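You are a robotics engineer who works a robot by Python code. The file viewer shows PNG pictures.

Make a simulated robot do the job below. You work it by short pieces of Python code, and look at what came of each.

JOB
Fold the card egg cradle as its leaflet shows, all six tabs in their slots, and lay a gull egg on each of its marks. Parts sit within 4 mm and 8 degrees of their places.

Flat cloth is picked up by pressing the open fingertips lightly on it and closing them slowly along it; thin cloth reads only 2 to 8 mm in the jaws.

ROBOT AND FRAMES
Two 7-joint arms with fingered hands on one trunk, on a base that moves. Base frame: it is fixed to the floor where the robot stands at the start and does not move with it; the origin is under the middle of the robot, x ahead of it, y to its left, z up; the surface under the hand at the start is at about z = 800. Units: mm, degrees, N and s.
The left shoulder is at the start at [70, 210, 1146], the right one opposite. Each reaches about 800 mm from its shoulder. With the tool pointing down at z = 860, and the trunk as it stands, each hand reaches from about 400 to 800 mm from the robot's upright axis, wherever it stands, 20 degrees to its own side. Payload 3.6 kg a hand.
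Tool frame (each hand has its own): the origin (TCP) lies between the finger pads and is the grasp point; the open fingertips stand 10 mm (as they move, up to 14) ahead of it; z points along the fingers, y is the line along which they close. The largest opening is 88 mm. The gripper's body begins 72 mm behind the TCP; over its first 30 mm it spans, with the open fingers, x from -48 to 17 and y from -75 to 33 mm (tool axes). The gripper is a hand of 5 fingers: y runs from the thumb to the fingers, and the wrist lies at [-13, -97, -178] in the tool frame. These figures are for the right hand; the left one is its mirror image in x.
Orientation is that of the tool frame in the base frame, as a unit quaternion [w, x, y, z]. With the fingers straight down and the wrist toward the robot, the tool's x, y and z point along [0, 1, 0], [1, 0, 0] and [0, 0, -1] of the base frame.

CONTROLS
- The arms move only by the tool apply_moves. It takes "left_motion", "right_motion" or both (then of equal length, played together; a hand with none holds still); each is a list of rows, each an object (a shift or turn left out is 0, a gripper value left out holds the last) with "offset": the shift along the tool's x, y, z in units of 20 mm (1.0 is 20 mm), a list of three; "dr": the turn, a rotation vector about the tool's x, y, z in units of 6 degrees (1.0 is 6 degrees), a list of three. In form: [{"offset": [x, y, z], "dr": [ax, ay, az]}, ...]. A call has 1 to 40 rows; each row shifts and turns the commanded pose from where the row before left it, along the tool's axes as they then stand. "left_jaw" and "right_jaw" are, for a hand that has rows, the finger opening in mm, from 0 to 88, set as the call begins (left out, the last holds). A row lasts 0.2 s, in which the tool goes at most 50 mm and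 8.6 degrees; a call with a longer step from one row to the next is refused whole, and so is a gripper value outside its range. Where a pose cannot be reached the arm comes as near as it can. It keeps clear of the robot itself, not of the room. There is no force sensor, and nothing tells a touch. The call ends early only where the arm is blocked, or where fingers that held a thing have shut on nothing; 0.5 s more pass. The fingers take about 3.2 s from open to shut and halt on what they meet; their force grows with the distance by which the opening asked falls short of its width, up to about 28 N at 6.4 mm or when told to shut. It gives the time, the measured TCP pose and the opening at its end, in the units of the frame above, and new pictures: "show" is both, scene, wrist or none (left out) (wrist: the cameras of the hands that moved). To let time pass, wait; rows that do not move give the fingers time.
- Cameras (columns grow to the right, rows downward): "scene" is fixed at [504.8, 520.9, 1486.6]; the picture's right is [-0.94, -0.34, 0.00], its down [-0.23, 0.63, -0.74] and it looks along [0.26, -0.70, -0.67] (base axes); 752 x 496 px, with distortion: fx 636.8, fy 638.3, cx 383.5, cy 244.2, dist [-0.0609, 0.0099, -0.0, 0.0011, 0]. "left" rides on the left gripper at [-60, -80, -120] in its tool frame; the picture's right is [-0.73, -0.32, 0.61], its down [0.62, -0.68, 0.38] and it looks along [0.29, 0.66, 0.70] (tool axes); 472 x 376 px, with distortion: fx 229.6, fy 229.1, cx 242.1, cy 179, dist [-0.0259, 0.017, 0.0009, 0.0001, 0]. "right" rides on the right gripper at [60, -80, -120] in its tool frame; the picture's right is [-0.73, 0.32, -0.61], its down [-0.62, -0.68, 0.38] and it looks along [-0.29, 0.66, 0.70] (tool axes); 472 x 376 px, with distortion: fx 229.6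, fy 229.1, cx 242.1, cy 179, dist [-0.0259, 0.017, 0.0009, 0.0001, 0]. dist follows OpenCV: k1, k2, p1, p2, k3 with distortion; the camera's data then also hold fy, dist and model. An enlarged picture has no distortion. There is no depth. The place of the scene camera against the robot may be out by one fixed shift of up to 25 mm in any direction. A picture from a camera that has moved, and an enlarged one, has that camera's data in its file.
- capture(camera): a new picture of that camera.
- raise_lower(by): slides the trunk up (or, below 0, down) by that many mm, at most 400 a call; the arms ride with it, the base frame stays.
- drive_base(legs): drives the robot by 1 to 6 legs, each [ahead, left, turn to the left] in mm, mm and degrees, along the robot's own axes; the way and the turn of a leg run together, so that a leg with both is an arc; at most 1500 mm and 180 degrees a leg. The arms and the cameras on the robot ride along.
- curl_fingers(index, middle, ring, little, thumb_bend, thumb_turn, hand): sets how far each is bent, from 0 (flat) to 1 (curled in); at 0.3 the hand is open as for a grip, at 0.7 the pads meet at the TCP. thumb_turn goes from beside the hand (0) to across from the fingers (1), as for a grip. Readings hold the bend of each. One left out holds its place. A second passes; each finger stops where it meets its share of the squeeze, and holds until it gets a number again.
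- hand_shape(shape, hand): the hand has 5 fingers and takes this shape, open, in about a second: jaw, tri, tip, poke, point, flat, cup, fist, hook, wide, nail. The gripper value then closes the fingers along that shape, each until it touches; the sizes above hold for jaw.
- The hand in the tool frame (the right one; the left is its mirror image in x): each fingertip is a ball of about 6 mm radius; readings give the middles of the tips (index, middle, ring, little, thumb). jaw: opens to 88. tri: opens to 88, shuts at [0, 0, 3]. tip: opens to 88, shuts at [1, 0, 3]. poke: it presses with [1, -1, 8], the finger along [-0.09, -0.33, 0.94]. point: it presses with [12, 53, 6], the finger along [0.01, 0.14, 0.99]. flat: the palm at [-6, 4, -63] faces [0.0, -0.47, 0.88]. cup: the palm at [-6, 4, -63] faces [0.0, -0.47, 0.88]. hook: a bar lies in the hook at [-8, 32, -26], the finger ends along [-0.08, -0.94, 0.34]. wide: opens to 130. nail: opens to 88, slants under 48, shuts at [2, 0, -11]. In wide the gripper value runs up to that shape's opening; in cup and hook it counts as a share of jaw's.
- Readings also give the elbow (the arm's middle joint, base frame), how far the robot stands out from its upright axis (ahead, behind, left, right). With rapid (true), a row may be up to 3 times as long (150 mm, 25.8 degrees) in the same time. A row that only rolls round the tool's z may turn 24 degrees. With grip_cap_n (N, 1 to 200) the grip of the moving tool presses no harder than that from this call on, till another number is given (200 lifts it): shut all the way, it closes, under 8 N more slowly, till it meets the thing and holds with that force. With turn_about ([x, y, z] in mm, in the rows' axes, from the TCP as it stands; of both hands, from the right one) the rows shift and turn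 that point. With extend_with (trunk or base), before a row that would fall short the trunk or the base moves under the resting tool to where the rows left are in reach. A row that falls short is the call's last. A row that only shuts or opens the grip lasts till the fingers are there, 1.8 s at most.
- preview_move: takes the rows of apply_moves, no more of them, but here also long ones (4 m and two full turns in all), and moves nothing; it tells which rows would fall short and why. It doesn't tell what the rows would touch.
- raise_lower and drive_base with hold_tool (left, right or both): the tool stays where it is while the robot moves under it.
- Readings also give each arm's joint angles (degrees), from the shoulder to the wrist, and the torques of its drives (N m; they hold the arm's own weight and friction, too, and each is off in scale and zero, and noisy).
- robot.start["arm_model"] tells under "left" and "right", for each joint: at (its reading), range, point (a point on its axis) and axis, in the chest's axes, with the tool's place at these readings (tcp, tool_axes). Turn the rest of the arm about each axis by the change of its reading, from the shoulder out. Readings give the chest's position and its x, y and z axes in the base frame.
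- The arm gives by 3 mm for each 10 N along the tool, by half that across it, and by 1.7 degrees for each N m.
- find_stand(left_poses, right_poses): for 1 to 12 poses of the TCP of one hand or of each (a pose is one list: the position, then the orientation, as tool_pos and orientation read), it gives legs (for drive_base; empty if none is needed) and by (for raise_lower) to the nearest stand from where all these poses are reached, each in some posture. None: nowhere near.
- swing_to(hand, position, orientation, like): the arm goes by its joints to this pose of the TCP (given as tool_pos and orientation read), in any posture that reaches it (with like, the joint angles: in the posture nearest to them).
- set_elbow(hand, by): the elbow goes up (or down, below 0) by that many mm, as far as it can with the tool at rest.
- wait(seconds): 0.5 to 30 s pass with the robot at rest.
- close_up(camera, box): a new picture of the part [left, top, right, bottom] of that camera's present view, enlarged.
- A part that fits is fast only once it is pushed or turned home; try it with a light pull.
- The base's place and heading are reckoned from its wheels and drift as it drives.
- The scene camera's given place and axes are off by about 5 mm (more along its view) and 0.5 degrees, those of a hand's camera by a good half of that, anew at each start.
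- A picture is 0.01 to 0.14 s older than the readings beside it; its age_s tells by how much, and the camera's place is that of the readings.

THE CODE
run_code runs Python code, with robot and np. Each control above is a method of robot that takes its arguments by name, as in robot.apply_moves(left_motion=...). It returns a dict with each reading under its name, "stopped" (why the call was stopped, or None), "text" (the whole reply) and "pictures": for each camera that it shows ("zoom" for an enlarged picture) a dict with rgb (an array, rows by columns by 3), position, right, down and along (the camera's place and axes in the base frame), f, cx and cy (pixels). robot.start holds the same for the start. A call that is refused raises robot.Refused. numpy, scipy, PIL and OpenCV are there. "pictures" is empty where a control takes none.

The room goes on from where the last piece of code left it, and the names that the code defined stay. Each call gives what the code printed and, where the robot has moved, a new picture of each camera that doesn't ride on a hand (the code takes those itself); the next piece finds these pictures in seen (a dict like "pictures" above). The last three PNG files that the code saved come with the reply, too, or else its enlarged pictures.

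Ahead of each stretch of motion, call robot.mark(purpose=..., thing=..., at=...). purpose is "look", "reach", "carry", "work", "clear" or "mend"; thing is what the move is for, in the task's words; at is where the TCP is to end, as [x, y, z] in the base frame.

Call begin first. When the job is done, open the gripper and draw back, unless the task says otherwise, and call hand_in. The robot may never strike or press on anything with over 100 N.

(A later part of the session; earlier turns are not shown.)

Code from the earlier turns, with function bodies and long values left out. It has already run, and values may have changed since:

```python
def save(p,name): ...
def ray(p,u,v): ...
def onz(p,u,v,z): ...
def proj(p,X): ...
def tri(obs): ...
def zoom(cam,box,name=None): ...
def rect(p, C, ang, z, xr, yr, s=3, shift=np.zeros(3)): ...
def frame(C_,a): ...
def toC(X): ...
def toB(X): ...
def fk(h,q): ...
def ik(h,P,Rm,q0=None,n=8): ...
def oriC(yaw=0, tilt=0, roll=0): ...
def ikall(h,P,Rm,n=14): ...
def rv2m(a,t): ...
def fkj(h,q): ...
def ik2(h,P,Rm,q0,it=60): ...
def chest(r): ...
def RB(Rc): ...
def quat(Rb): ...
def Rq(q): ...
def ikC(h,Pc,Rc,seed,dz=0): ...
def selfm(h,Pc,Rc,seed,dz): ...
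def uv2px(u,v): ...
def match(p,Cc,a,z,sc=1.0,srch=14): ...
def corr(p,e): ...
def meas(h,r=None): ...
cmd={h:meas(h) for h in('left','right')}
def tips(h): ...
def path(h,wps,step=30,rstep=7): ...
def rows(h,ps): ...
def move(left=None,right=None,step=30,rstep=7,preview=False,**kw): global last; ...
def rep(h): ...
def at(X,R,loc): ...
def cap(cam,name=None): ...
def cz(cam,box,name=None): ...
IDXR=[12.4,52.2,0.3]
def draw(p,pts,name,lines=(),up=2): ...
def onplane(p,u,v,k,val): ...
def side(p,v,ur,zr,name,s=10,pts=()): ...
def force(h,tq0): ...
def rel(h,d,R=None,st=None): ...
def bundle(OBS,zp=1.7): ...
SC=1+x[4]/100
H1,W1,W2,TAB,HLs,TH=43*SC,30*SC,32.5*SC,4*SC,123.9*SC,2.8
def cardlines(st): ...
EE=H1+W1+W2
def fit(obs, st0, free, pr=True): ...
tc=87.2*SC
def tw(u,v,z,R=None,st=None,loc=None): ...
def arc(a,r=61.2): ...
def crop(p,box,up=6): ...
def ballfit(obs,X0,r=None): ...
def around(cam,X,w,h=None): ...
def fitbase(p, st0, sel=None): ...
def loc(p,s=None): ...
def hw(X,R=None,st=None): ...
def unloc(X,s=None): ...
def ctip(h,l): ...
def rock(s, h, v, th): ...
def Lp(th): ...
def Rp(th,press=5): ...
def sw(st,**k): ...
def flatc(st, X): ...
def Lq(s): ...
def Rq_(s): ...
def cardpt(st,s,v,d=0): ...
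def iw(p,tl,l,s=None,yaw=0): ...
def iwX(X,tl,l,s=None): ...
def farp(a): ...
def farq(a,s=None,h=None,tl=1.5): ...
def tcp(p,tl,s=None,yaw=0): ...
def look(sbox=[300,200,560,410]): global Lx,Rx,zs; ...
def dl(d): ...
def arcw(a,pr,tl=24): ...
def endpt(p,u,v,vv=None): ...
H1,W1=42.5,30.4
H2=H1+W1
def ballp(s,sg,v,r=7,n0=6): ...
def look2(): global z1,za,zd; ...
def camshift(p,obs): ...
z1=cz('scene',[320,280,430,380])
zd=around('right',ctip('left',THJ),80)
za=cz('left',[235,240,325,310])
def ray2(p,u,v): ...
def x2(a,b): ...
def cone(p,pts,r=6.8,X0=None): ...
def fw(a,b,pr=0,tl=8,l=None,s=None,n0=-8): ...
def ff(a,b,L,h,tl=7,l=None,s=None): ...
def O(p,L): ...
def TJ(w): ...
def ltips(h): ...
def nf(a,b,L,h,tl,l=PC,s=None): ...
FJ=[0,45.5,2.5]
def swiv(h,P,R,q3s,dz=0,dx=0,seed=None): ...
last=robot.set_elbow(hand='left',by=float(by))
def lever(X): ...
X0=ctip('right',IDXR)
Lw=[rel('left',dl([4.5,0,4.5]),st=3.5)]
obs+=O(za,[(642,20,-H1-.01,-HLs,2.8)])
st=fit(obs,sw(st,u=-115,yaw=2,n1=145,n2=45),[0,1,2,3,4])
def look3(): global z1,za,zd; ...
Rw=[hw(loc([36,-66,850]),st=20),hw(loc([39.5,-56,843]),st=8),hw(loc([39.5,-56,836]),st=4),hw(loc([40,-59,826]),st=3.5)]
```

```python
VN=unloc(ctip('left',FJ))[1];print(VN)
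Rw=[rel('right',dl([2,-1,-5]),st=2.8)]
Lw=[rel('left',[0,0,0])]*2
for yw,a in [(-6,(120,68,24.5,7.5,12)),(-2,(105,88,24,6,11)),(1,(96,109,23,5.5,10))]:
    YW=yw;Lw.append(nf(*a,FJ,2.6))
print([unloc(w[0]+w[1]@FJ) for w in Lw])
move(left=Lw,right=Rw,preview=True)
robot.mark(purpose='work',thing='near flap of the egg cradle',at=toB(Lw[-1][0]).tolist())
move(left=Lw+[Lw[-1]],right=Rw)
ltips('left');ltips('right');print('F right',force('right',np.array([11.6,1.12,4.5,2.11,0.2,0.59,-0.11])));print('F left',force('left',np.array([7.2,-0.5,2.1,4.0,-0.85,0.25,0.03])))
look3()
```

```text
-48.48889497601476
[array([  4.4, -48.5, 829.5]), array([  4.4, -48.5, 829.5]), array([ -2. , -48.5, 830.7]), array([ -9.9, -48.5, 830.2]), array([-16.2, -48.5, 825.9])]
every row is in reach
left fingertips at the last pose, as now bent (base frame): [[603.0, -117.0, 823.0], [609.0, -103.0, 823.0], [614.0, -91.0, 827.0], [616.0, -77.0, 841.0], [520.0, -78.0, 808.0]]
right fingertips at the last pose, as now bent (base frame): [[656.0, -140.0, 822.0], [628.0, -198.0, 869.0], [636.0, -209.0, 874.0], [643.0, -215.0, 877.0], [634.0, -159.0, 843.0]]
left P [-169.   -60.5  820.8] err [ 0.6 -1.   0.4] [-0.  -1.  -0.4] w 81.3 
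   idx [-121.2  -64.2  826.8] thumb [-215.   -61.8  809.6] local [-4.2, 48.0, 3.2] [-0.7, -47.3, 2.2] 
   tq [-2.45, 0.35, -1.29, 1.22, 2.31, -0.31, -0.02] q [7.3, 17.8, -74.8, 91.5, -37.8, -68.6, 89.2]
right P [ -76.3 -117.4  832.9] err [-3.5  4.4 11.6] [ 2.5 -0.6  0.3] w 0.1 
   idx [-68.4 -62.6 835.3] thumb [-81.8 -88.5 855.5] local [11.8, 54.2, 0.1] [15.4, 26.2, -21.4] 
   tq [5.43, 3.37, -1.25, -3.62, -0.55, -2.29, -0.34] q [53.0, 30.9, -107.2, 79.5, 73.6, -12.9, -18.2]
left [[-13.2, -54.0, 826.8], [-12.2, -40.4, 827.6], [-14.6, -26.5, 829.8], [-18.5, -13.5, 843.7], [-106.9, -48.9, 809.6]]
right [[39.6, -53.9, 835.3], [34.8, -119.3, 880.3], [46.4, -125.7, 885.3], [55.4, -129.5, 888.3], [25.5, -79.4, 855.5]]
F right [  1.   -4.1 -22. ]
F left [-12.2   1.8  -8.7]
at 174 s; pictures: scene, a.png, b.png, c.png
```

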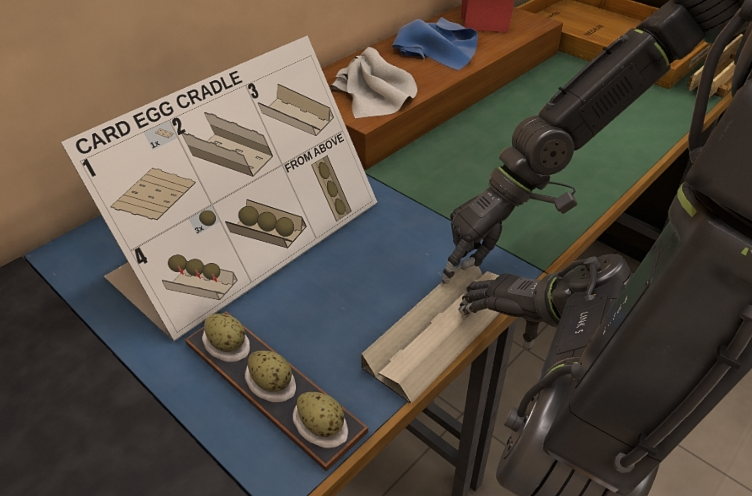

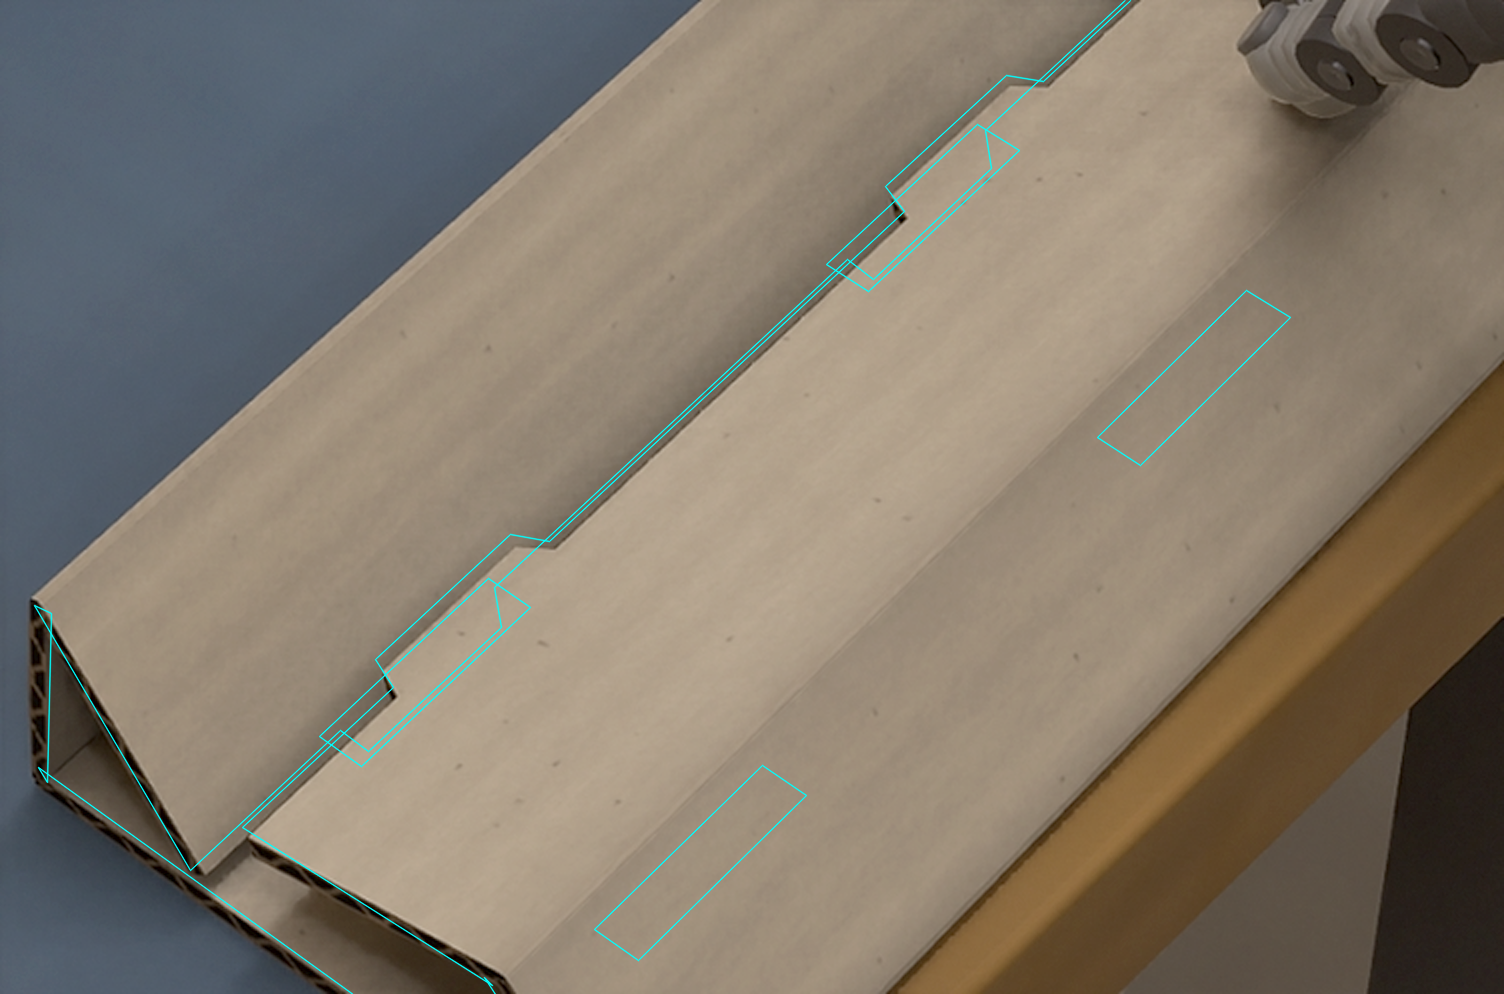

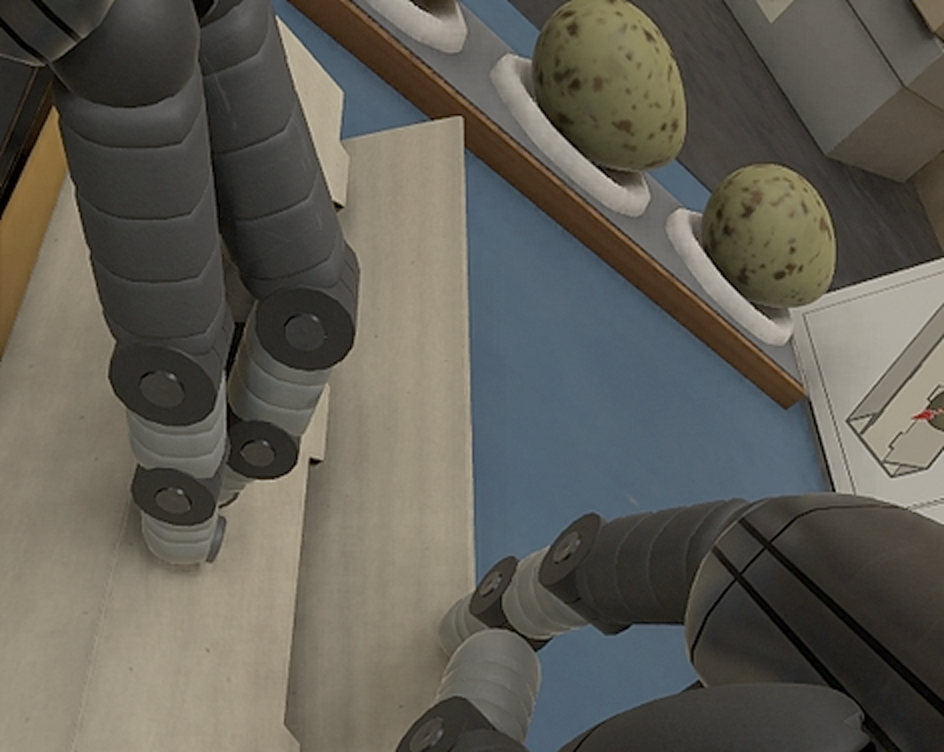

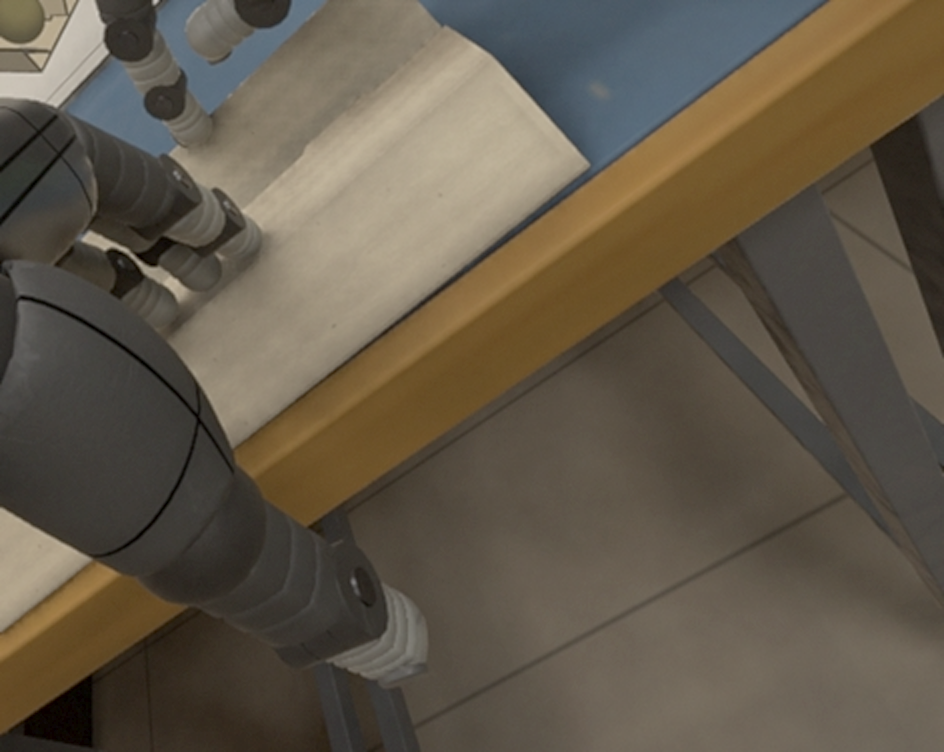

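```python
YW=st[2];VN=-40
Lw=[iw([-15,-47,838],9,FJ,6),iw([-19,-45,856],5,FJ,7),tcp([-54,-42,876],-4,9),tcp([-43,VN,884],-14,9)]
Rw=[rel('right',[0,0,0])]*6+[rel('right',dl([-1,2,8]),st=3)]
move(left=Lw,right=Rw,rstep=5,preview=True)
robot.mark(purpose='mend',thing='near flap of the egg cradle',at=toB(Lw[-1][0]).tolist())
move(left=Lw[:2],rstep=5)
move(left=Lw[2:],right=Rw[4:],rstep=4,left_jaw=32)
ltips('left');ltips('right');print('F right',force('right',np.array([11.6,1.12,4.5,2.11,0.2,0.59,-0.11])))
look3()
```

```text
every row is in reach
left fingertips at the last pose, as now bent (base frame): [[624.0, -115.0, 868.0], [630.0, -103.0, 867.0], [634.0, -89.0, 871.0], [641.0, -78.0, 885.0], [540.0, -77.0, 891.0]]
right fingertips at the last pose, as now bent (base frame): [[655.0, -139.0, 830.0], [628.0, -196.0, 878.0], [636.0, -206.0, 883.0], [643.0, -213.0, 886.0], [633.0, -157.0, 852.0]]
left P [-172.1  -56.9  852.5] err [ 0.7 -0.2 -2. ] [-0.3 -0.3 -0. ] w 78.2 
   idx [-126.1  -61.   853.9] thumb [-218.9  -58.9  845.9] local [-5.4, 45.8, 2.9] [-0.7, -47.3, 2.2] 
   tq [4.23, -1.25, 1.1, 4.9, -0.82, 0.13, 0.01] q [2.6, 18.1, -66.1, 101.1, -31.3, -71.7, 76.4]
left P [-150.8  -50.   882.7] err [ 0.6  1.1 -1.3] [-0.   0.1 -0.1] w 30.8 
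   idx [-130.4  -54.7  872.9] thumb [-173.   -51.2  886.6] local [-5.3, 22.0, 4.6] [-0.6, -22.6, 1.6] 
   tq [5.2, -2.48, 0.06, 4.79, -0.33, 0.32, -0.01] q [-4.9, 1.8, -37.3, 104.0, -15.9, -80.9, 38.8]
right P [ -75.1 -114.3  837.2] err [-1.3  5.5  7.9] [ 1.6 -0.4 -0. ] w 80.4 
   idx [-69.1 -67.7 837. ] thumb [-80.1 -86.2 860.8] local [11.0, 45.7, 1.6] [14.7, 25.2, -22.8] 
   tq [6.75, 3.95, -0.63, -1.67, -0.3, -1.77, -0.34] q [52.6, 31.1, -105.3, 80.8, 68.2, -15.7, -13.4]
left [[-22.1, -44.3, 872.9], [-22.7, -29.7, 875.5], [-20.3, -15.8, 877.7], [-16.1, -2.7, 886.5], [-64.7, -39.5, 886.6]]
right [[38.7, -59.0, 837.0], [36.2, -115.5, 884.8], [47.7, -121.9, 889.8], [56.8, -125.7, 892.9], [27.3, -77.2, 860.8]]
F right [ -0.9  -4.7 -14.7]
at 179 s; pictures: scene, a.png, b.png, c.png
```

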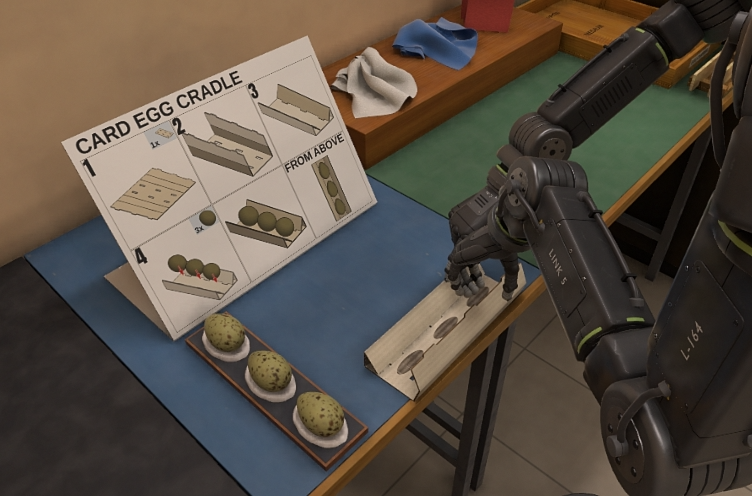

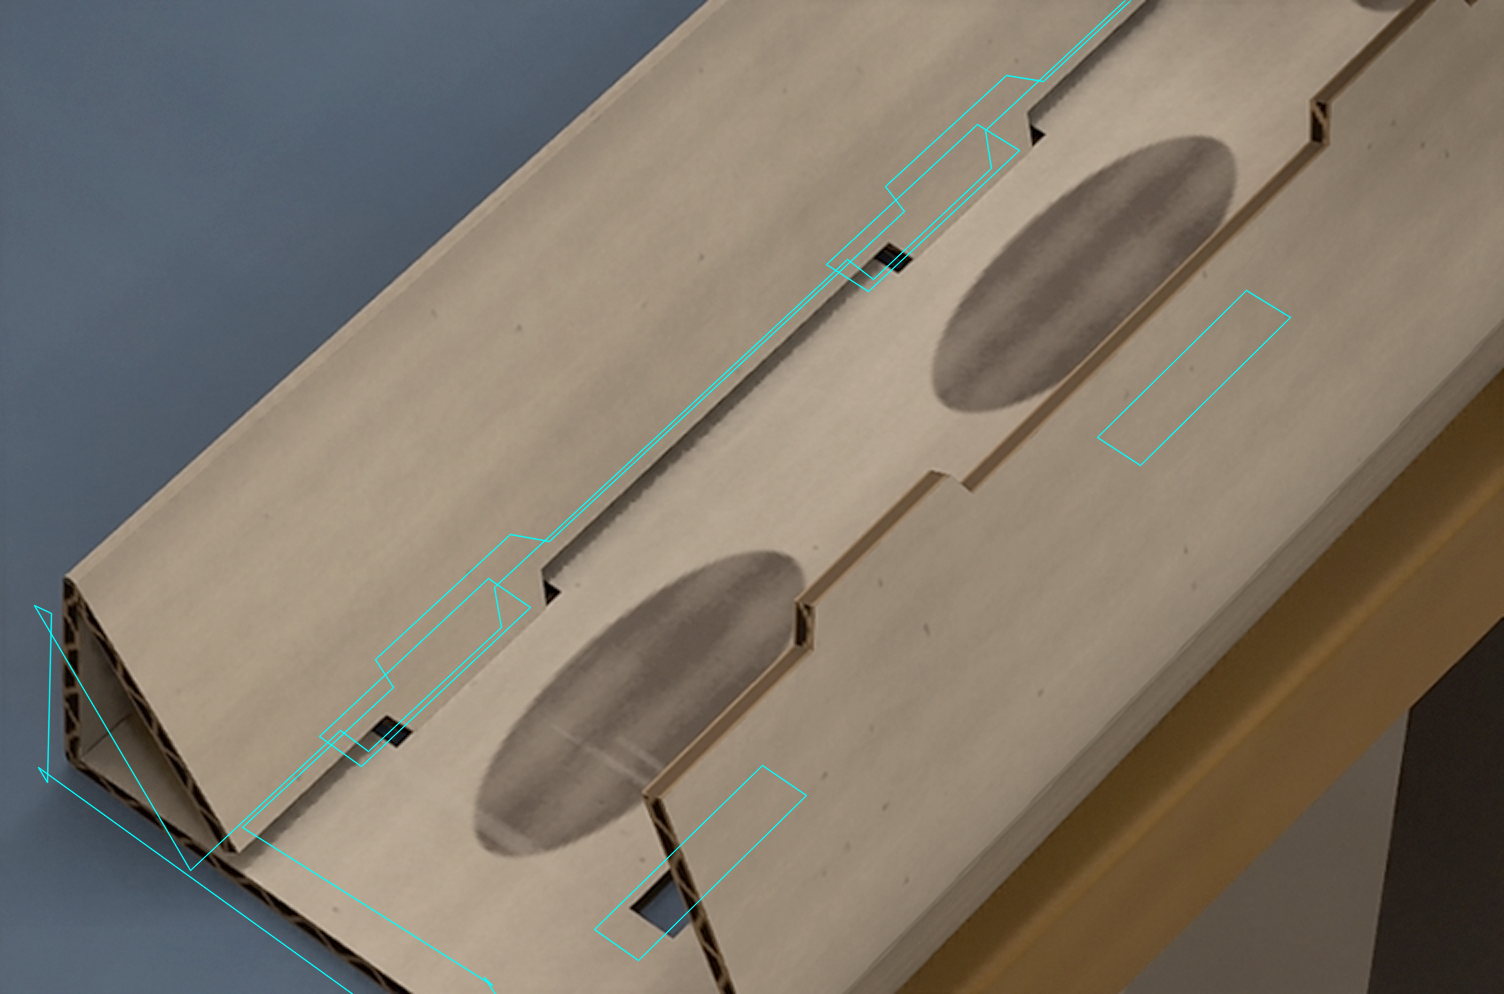

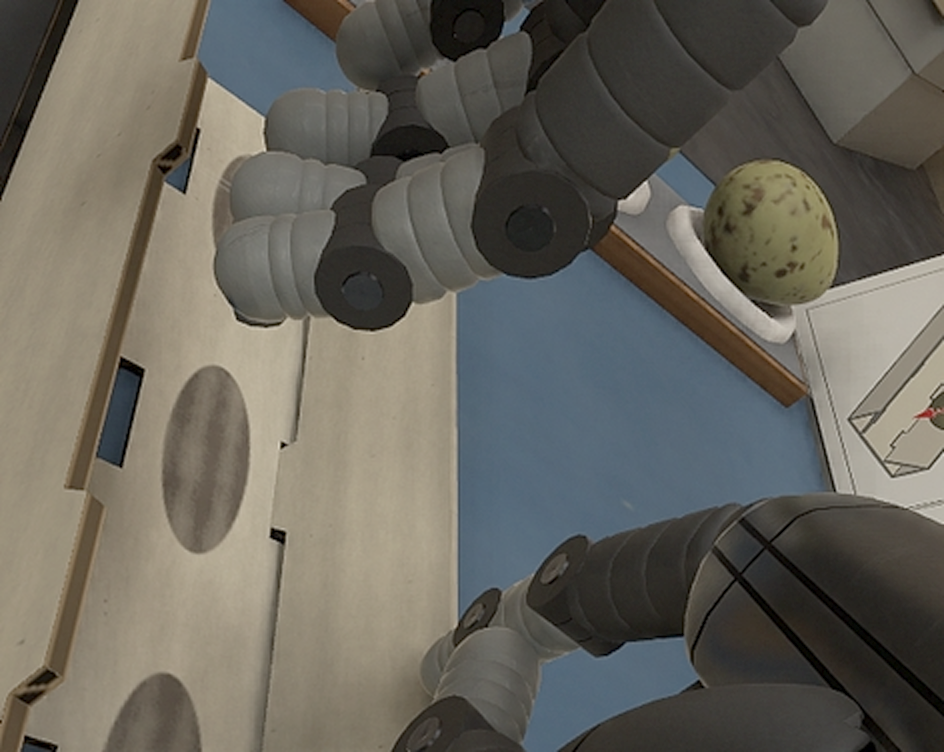

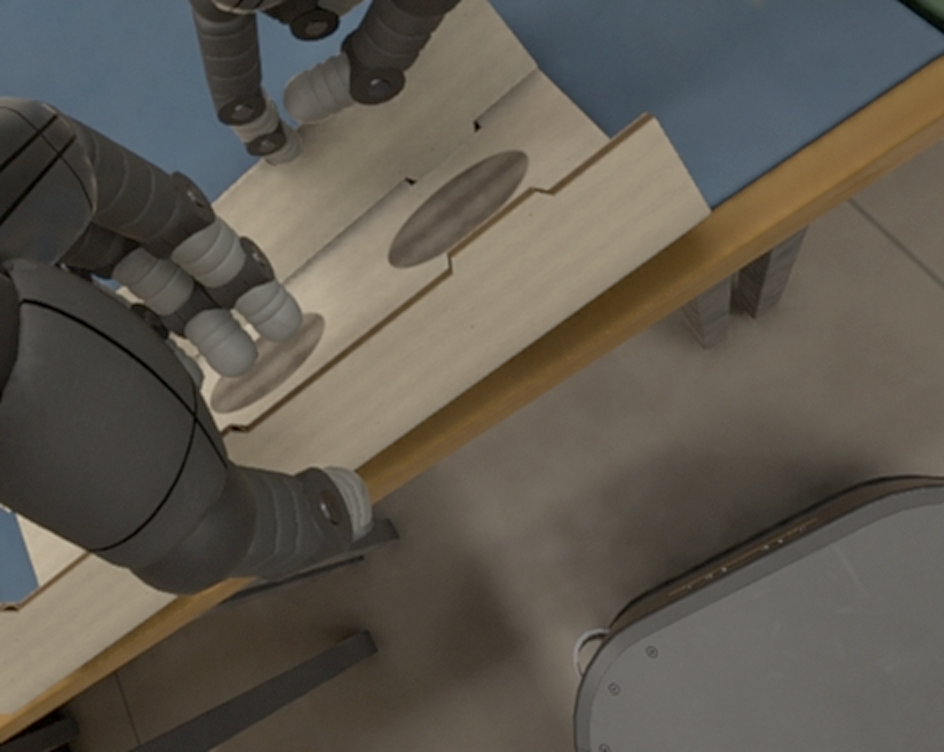

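```python
obs=O(z1,[(629,908,-16*SC,tc+14*SC),(396,748,16*SC,tc+14*SC),(899,275,16*SC,14*SC),(1045,135,16*SC,-14*SC),(641,792,-EE,HLs,0),(662,797,-EE,HLs,2.8),(929,470,-EE-TAB,tc-11.2,0),(1310,101,-EE-TAB,11.2,0),(240,850,EE,HLs,2.8)])
obs+=O(za,[(647,111,-EE,-HLs,0),(710,208,-H2-.01,-HLs,2.8),(538,69,EE,-HLs,2.8),(530,187,-EE-TAB,-tc-11.2,0)])
st=fit(obs,sw(st,n1=68,n2=40),[0,1,2,3,4]);YW=st[2];VN=-32
a0,b0=st[3:5]
wg=nf(a0,b0,21,0,-20,s=8)
cre=[nf(a0-8,b0+14,21,0,-30,s=3),nf(45,70,21,0,-40,s=3),nf(28,90,21,0,-45,s=3),nf(12,108,21,0,-47,s=3)]
cre=[(w[0]+[0,0,-dz],)+w[1:] for w,dz in zip(cre,[2,4,4,4])]
print([unloc(w[0]) for w in [wg]+cre])
move(left=[wg]+cre,rstep=4,preview=True)
```

```text
st [-110.3  -14.1    1.9   77.1   36.1   92.8  138.2    0.     0. ] cam [-0.  -0.  -0.   0.9  1.9  0.3] res [ 0.   0.3 -0.   0.1 -0.2 -0.1  0.2 -0.3 -0.   0.  -0.1  0.2  0.1 -0.3
 -0.1 -0.3  0.1  0.4 -0.   0.3 -0.4  0.5  0.3 -0.7  0.3 -0.2]
[array([-40. , -32. , 852.1]), array([-41.6, -32. , 847.7]), array([-53.2, -32. , 839.2]), array([-57.4, -32. , 831.3]), array([-59.5, -32. , 822.9])]
left hand would fall short: row 8, 9, 15 (row 8: the arm would meet the robot's body; short by 2.0 mm and 3.0 degrees; another posture of the arm reaches the last pose; with extend_with the robot looks for a place from which the rows are in reach)
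left fingertips at the last pose, as now bent (base frame): [[577.0, -94.0, 802.0], [583.0, -81.0, 803.0], [591.0, -69.0, 804.0], [603.0, -60.0, 810.0], [552.0, -78.0, 836.0]]
at 179 s; pictures: scene
```

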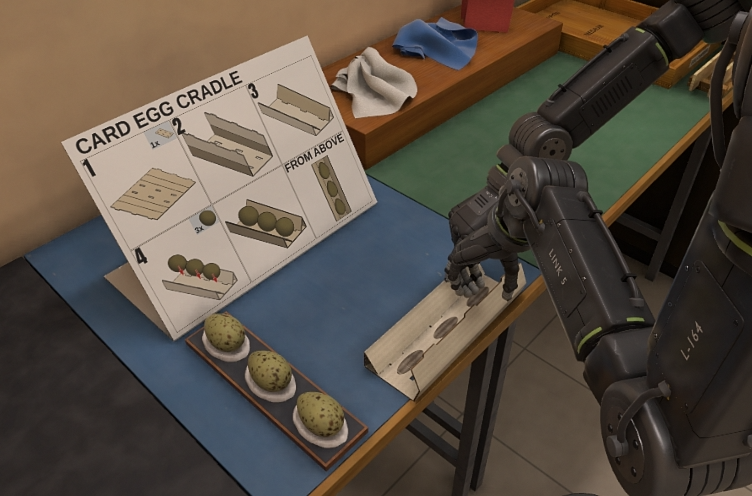

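```python
q3s=range(-26,-147,-20)
for nm,w in [('now',cmd['left']),('wg',wg[:2]),('c0',cre[0][:2]),('c3',cre[3][:2])]:
    for du in [0,80]:
        if nm=='now' and du: continue
        o=swiv('left',w[0]+[du,0,0],w[1],q3s);print(nm,du,'q6',o[:,5],'q4',o[0,3].round(),'q2',o[:,1],'q5',o[:,4])
```

```text
now 0 q6 [-75.9 -83.2 -84.3 -81.8 -76.5 -68.  -54.8] q4 103.0 q2 [-10.4   8.8  19.4  23.4  21.7  14.   -1.6] q5 [-24.   -9.6   3.1  13.8  23.2  31.8  38.6]
wg 0 q6 [-77.4 -81.2 -80.1 -75.9 -69.3 -60.  -46.8] q4 95.0 q2 [-7.8  8.7 18.3 21.9 20.4 13.3 -0.4] q5 [-17.6  -2.8  10.   20.6  29.7  37.8  44. ]
wg 80 q6 [-76.1 -76.9 -73.8 -68.1 -60.3 -50.1 -37. ] q4 80.0 q2 [-6.9  6.  13.9 17.1 15.7  9.7 -1.2] q5 [-10.4   5.   18.6  30.2  40.5  50.1  58.9]
c0 0 q6 [-85.9 -86.1 -81.6 -74.4 -65.  -53.  -37.4] q4 89.0 q2 [-7.   7.9 16.8 20.3 18.8 12.2 -0.3] q5 [-9.5  8.2 22.8 34.7 44.9 54.3 62.6]
c0 80 q6 [-82.2 -80.6 -75.5 -67.9 -58.3 -46.8 -33.1] q4 71.0 q2 [-7.   4.1 11.2 14.1 12.8  7.5 -2.1] q5 [-2.4 15.1 30.7 44.4 57.2 70.4 86.1]
c3 0 q6 [-92.4 -89.1 -82.1 -72.8 -61.8 -49.  -34.8] q4 72.0 q2 [-6.7  4.6 11.8 14.8 13.5  8.  -1.7] q5 [  2.9  22.7  39.8  54.7  68.8  84.1 104.2]
c3 80 q6 [-84.4 -81.5 -76.1 -69.  -60.8 -52.1 -43.9] q4 47.0 q2 [-9.1 -2.1  2.6  4.6  3.7  0.1 -6. ] q5 [  9.2  28.4  46.8  64.6  82.7 102.6 126. ]
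at 179 s; pictures: none, as the robot has not moved
```

```python
wg=nf(a0,b0,21,0,-17,s=9)
robot.mark(purpose='reach',thing='near flap of the egg cradle',at=toB(wg[0]).tolist())
move(left=[nf(a0,b0,38,2,-14,s=9),wg])
print(last['left_elbow'],last['chest position'])
o=swiv('left',wg[0],wg[1],q3s);print(o)
last=robot.set_elbow(hand='left',by=50);rep('left');print(last['left_elbow'],last['stopped'])
move(left=cre,rstep=4,preview=True)
```

```text
left P [-149.5  -47.9  851.4] err [-0.1 -0.5 -0.8] [-0.  0. -0.] w 30.8 
   idx [-129.6  -52.6  840.6] thumb [-171.5  -49.2  856.5] local [-5.3, 22.0, 4.6] [-0.6, -22.6, 1.6] 
   tq [6.5, -1.88, 0.21, 4.74, -0.16, 0.29, -0.02] q [-3.8, 1.5, -35.6, 97.2, -13.2, -77.2, 38.6]
[400.0, 189.2, 1060.6] [256.4, 28.6, 1371.1]
[[  -9.    -7.9  -26.    96.8  -20.   -74.2   27.6    0.    46.7  156.
  -302.4]
 [   3.2    9.1  -46.    96.8   -6.4  -79.2   49.5    0.   105.5  238.4
  -304.3]
 [  18.    18.8  -66.    96.8    5.6  -79.4   68.     0.   171.7  284.4
  -280.2]
 [  33.8   22.5  -86.    96.8   15.8  -76.4   84.1    0.   233.5  301.4
  -243. ]
 [  49.7   21.  -106.    96.8   24.7  -70.9   99.3    0.   289.   294.3
  -197. ]
 [  65.1   13.8 -126.    96.8   32.8  -62.7  115.6    0.   335.9  260.9
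  -142.7]
 [  78.6   -0.2 -146.    96.8   39.2  -50.6  135.2    0.   363.6  193.3
   -83.6]]
left P [-149.5  -45.4  850.7] err [-0.2  2.  -1.5] [-0.2 -0.1  0.1] w 31.1 
   idx [-129.6  -50.1  839.9] thumb [-171.6  -46.8  855.7] local [-5.3, 22.0, 4.6] [-0.6, -22.6, 1.6] 
   tq [10.39, -0.13, 2.44, 4.25, -0.33, 0.12, 0.0] q [25.8, 21.9, -76.2, 97.3, 10.6, -78.0, 76.7]
[563.5, 226.1, 1106.9] None
every row is in reach
left fingertips at the last pose, as now bent (base frame): [[577.0, -94.0, 802.0], [583.0, -81.0, 803.0], [591.0, -69.0, 804.0], [603.0, -59.0, 810.0], [552.0, -78.0, 836.0]]
at 183 s; pictures: scene
```

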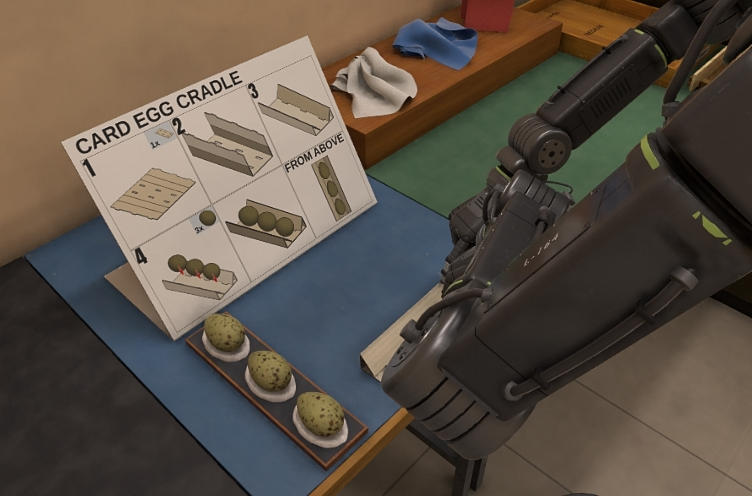

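```python
move(left=[rel('left',[0,0,0])]*2,left_jaw=0,grip_cap_n=28)
ltips('left')
robot.mark(purpose='work',thing='near flap of the egg cradle',at=toB(cre[-1][0]).tolist())
if last['left_gripper_width']<6: move(left=cre,rstep=4)
ltips('left');ltips('right');look3()
```

```text
left P [-150.4  -46.5  851.7] err [-1.1  0.9 -0.5] [-0.4  0.1 -0.2] w 0.0 
   idx [-150.   -51.6  847.9] thumb [-158.6  -48.3  852. ] local [-5.1, 1.4, 3.6] [-1.6, -8.0, 2.2] 
   tq [9.74, -0.64, 2.87, 3.66, -0.53, 0.03, 0.17] q [25.8, 21.8, -76.3, 97.2, 10.8, -77.7, 76.3]
left [[-40.9, -36.2, 847.9], [-40.0, -23.7, 848.7], [-38.7, -7.3, 851.2], [-37.2, 5.7, 860.9], [-49.4, -32.6, 852.0]]
left P [-165.2  -48.6  824. ] err [ 3.5 -0.6  1.1] [-0.3 -0.5 -0.1] w 0.0 
   idx [-166.7  -53.8  820.5] thumb [-172.   -49.5  827.8] local [-5.1, 1.4, 3.6] [-0.7, -7.4, 2.3] 
   tq [5.05, -0.63, 0.3, 2.06, 1.46, -0.75, -0.03] q [42.0, 15.6, -89.0, 73.7, 55.9, -70.9, 65.2]
left [[-57.7, -37.8, 820.5], [-55.4, -24.2, 820.1], [-55.2, -9.8, 823.4], [-48.8, 2.1, 831.5], [-62.8, -33.4, 827.8]]
right [[40.5, -49.3, 835.4], [35.8, -112.9, 881.9], [47.4, -119.3, 887.0], [56.4, -123.1, 890.0], [26.9, -74.7, 857.7]]
at 190 s; pictures: scene, a.png, b.png, c.png
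```

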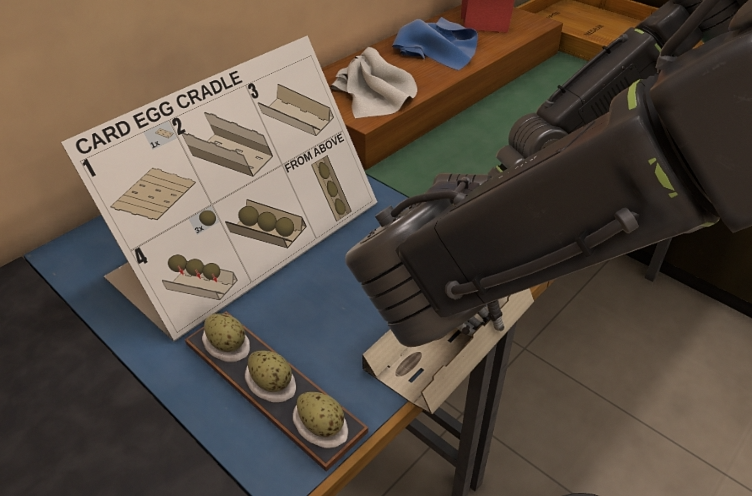

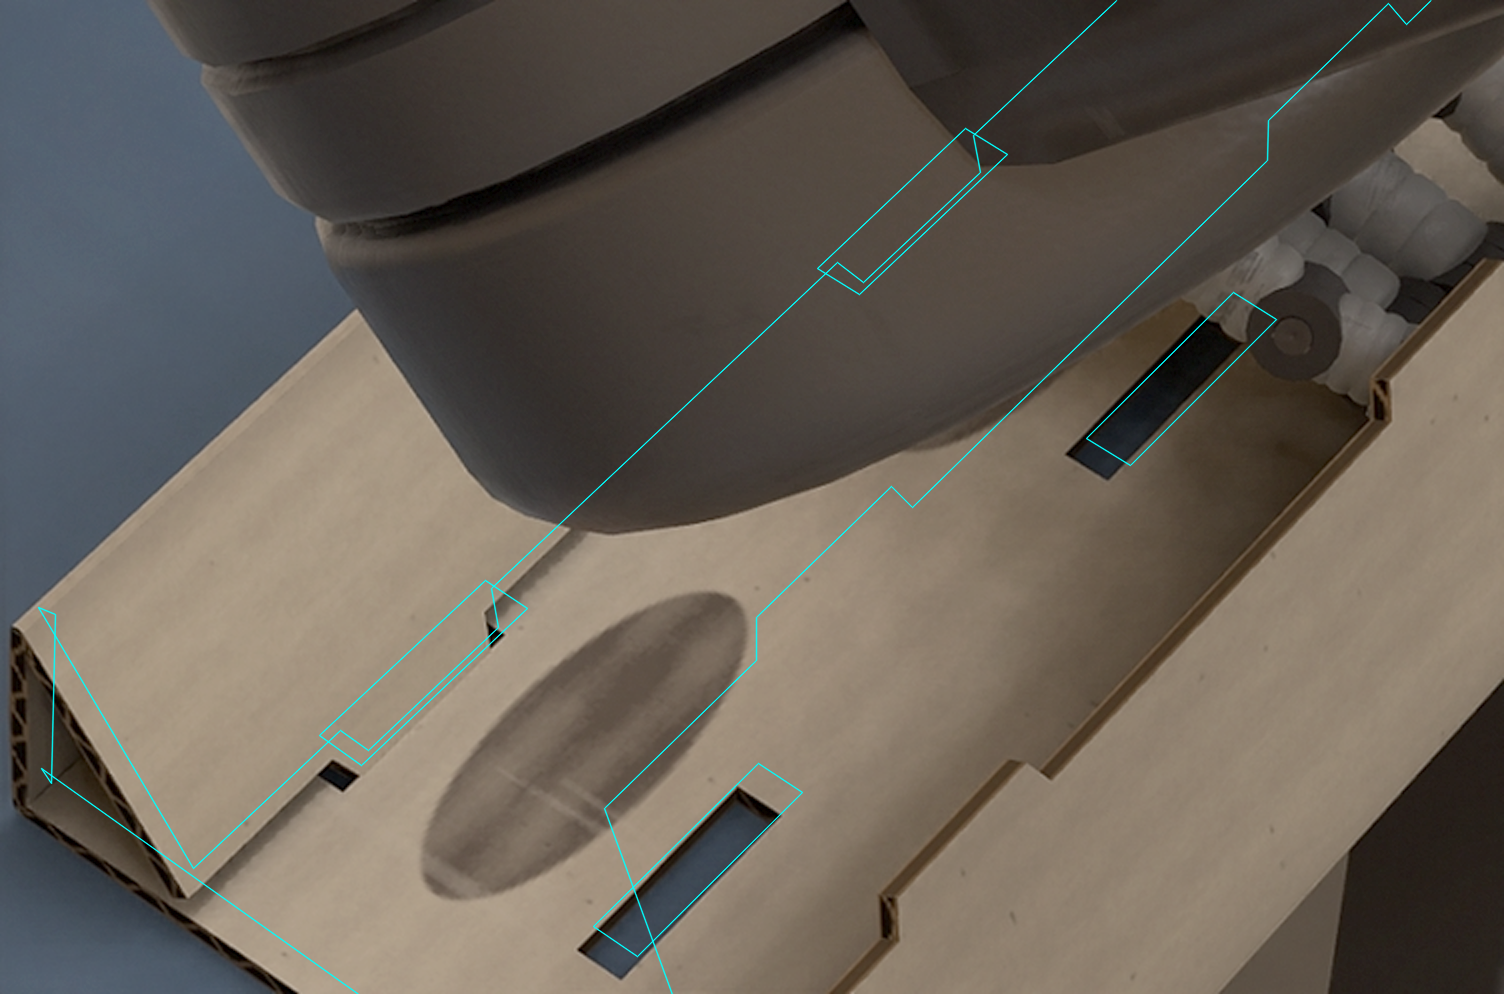

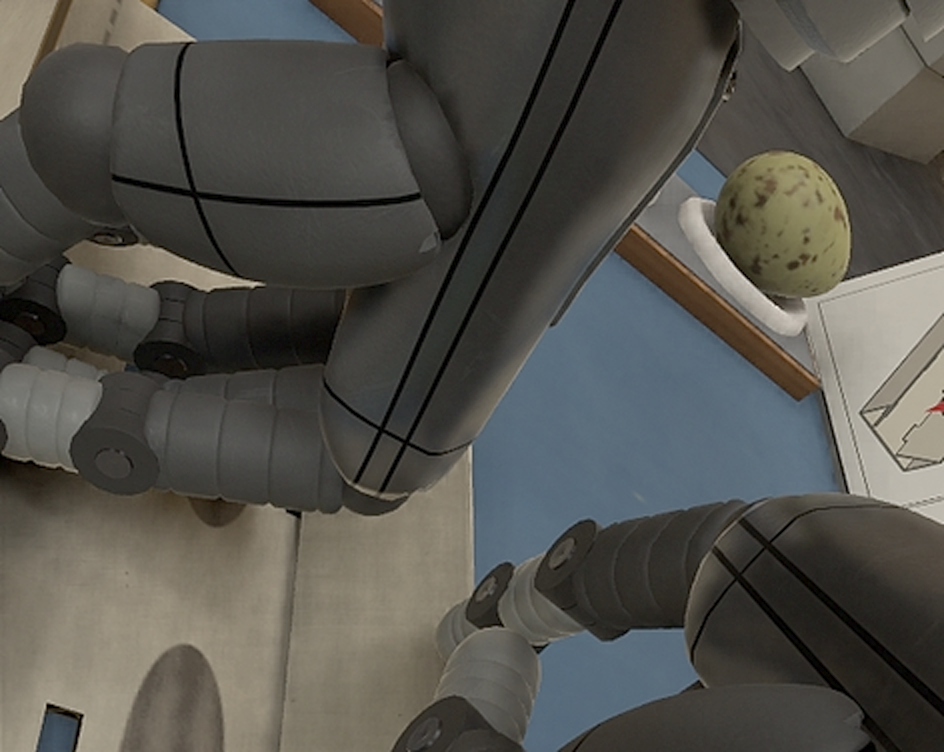

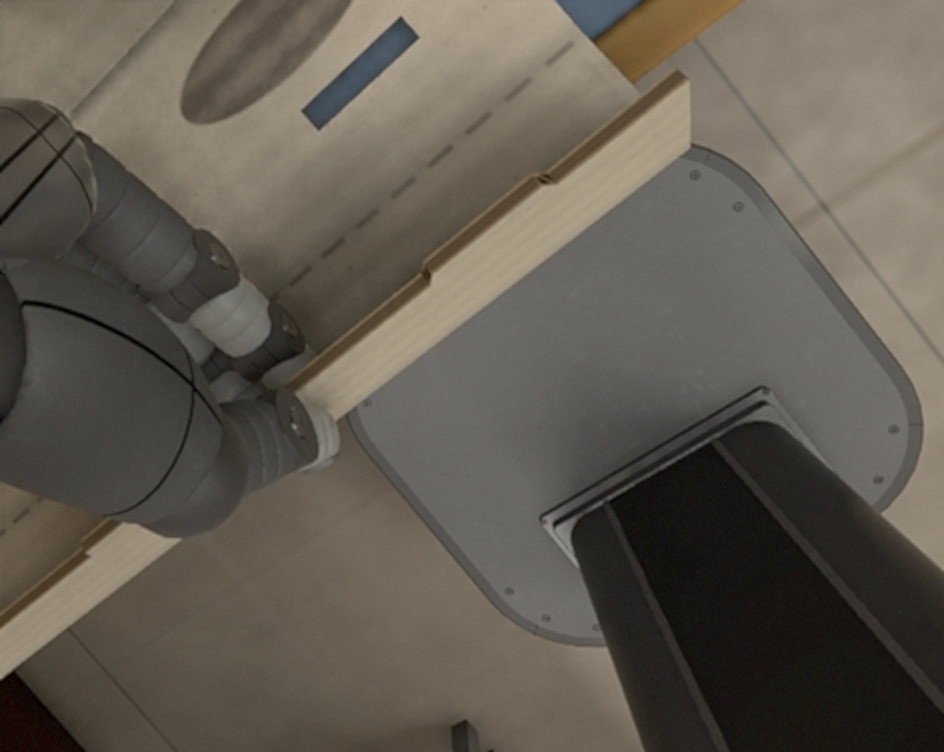

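```python
obs=O(z1,[(577,950,-16*SC,tc+14*SC),(620,981,-22*SC,tc+14*SC),(738,786,-16*SC,tc-14*SC),(1065,453,-16*SC,14*SC),(1108,481,-22*SC,14*SC),(343,793,16*SC,tc+14*SC),(1011,760,-EE-TAB,tc-11.2,0),(1372,379,-EE-TAB,11.2,0),(188,896,EE,HLs,2.8)])
obs+=O(za,[(678,69,-EE,-HLs,0),(691,145,-H2-.01,-HLs,2.8),(301,110,-16*SC,-tc+14*SC),(419,37,-22*SC,-tc-14*SC),(401,15,-16*SC,-tc-14*SC)])
st=fit(obs,sw(st,n1=12,n2=108),[0,1,2,3,4])
print('F right',force('right',np.array([11.6,1.12,4.5,2.11,0.2,0.59,-0.11])))
D=np.array([84.,6,0]);fr=np.r_[0,0,np.cumsum([2,4,6,8,8,8,8,8,8,8,7,5,4])]/84
Lw=[rel('left',D*f) for f in fr];Rw=[rel('right',D*f+[0,0,3]) for f in fr]
move(left=Lw,right=Rw,preview=True)
```

```text
st [-109.6  -10.1    2.7   11.8  107.4   92.8  138.2    0.     0. ] cam [-0.  -0.   0.   1.2  1.  -0.4] res [-0.1  0.1  0.2  0.   0.1 -0.1 -0.3  0.1 -0.2 -0.  -0.2 -0.1  0.1 -0.1
  0.1 -0.   0.2  0.3 -0.2 -0.1 -0.1  0.4 -0.2  0.   0.4 -0.2  0.1 -0.3]
F right [ 0.5 -2.9 -9.8]
every row is in reach
left fingertips at the last pose, as now bent (base frame): [[645.0, -116.0, 817.0], [652.0, -104.0, 817.0], [657.0, -91.0, 820.0], [668.0, -82.0, 828.0], [641.0, -109.0, 825.0]]
right fingertips at the last pose, as now bent (base frame): [[734.0, -167.0, 833.0], [708.0, -223.0, 881.0], [716.0, -234.0, 886.0], [723.0, -240.0, 889.0], [713.0, -185.0, 856.0]]
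at 190 s; pictures: scene
```

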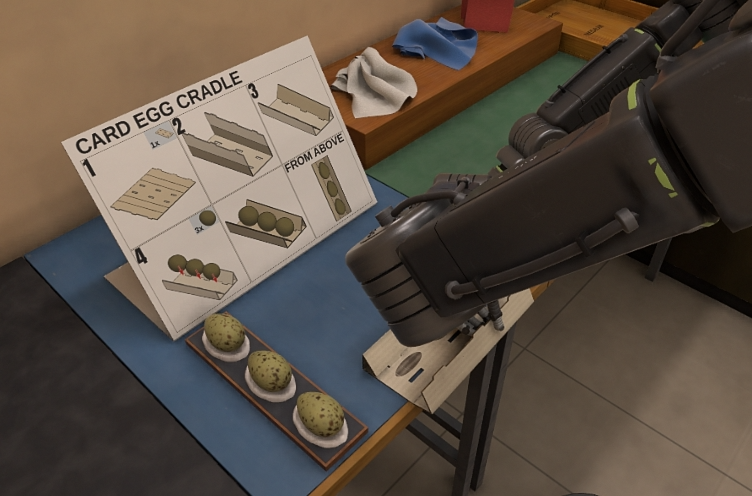

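```python
Lw=[rel('left',D*f) for f in fr[1:]];Rw=[rel('right',D*f+[0,0,1.5]) for f in fr[1:]]
robot.mark(purpose='carry',thing='card egg cradle',at=toB(Lw[-1][0]).tolist())
move(left=Lw,right=Rw)
st[:2]+=D[:2]
ltips('left');ltips('right');look3()
```

```text
left P [-84.  -40.4 821.5] err [ 0.8  1.6 -1.4] [-0.3  0.2 -0.2] w 0.0 
   idx [-85.6 -46.4 819.1] thumb [-90.8 -41.2 827. ] local [-5.9, 0.6, 3.0] [-0.6, -8.7, 1.3] 
   tq [15.3, -0.75, 2.27, 0.62, -0.74, 0.4, 0.04] q [46.3, 6.2, -83.8, 48.9, 62.9, -69.6, 47.4]
right P [   8.6 -112.7  831.6] err [-1.6  1.2  0.8] [-0.   0.1  0.1] w 80.5 
   idx [ 16.7 -60.5 832.3] thumb [  4.4 -82.2 854.1] local [10.9, 51.7, -0.7] [14.7, 27.0, -22.5] 
   tq [13.23, -1.08, 4.42, 1.32, 0.21, 0.38, -0.11] q [51.4, 20.2, -94.7, 56.1, 101.5, -25.9, -52.4]
left [[-62.0, -39.4, 819.1], [-60.1, -23.2, 818.5], [-58.3, -9.8, 820.4], [-52.2, 1.2, 829.0], [-67.0, -33.9, 827.0]]
right [[39.5, -58.3, 832.3], [34.1, -118.9, 879.4], [45.5, -125.4, 884.5], [54.5, -129.3, 887.5], [26.2, -79.5, 854.1]]
at 193 s; pictures: scene, a.png, b.png, c.png
```

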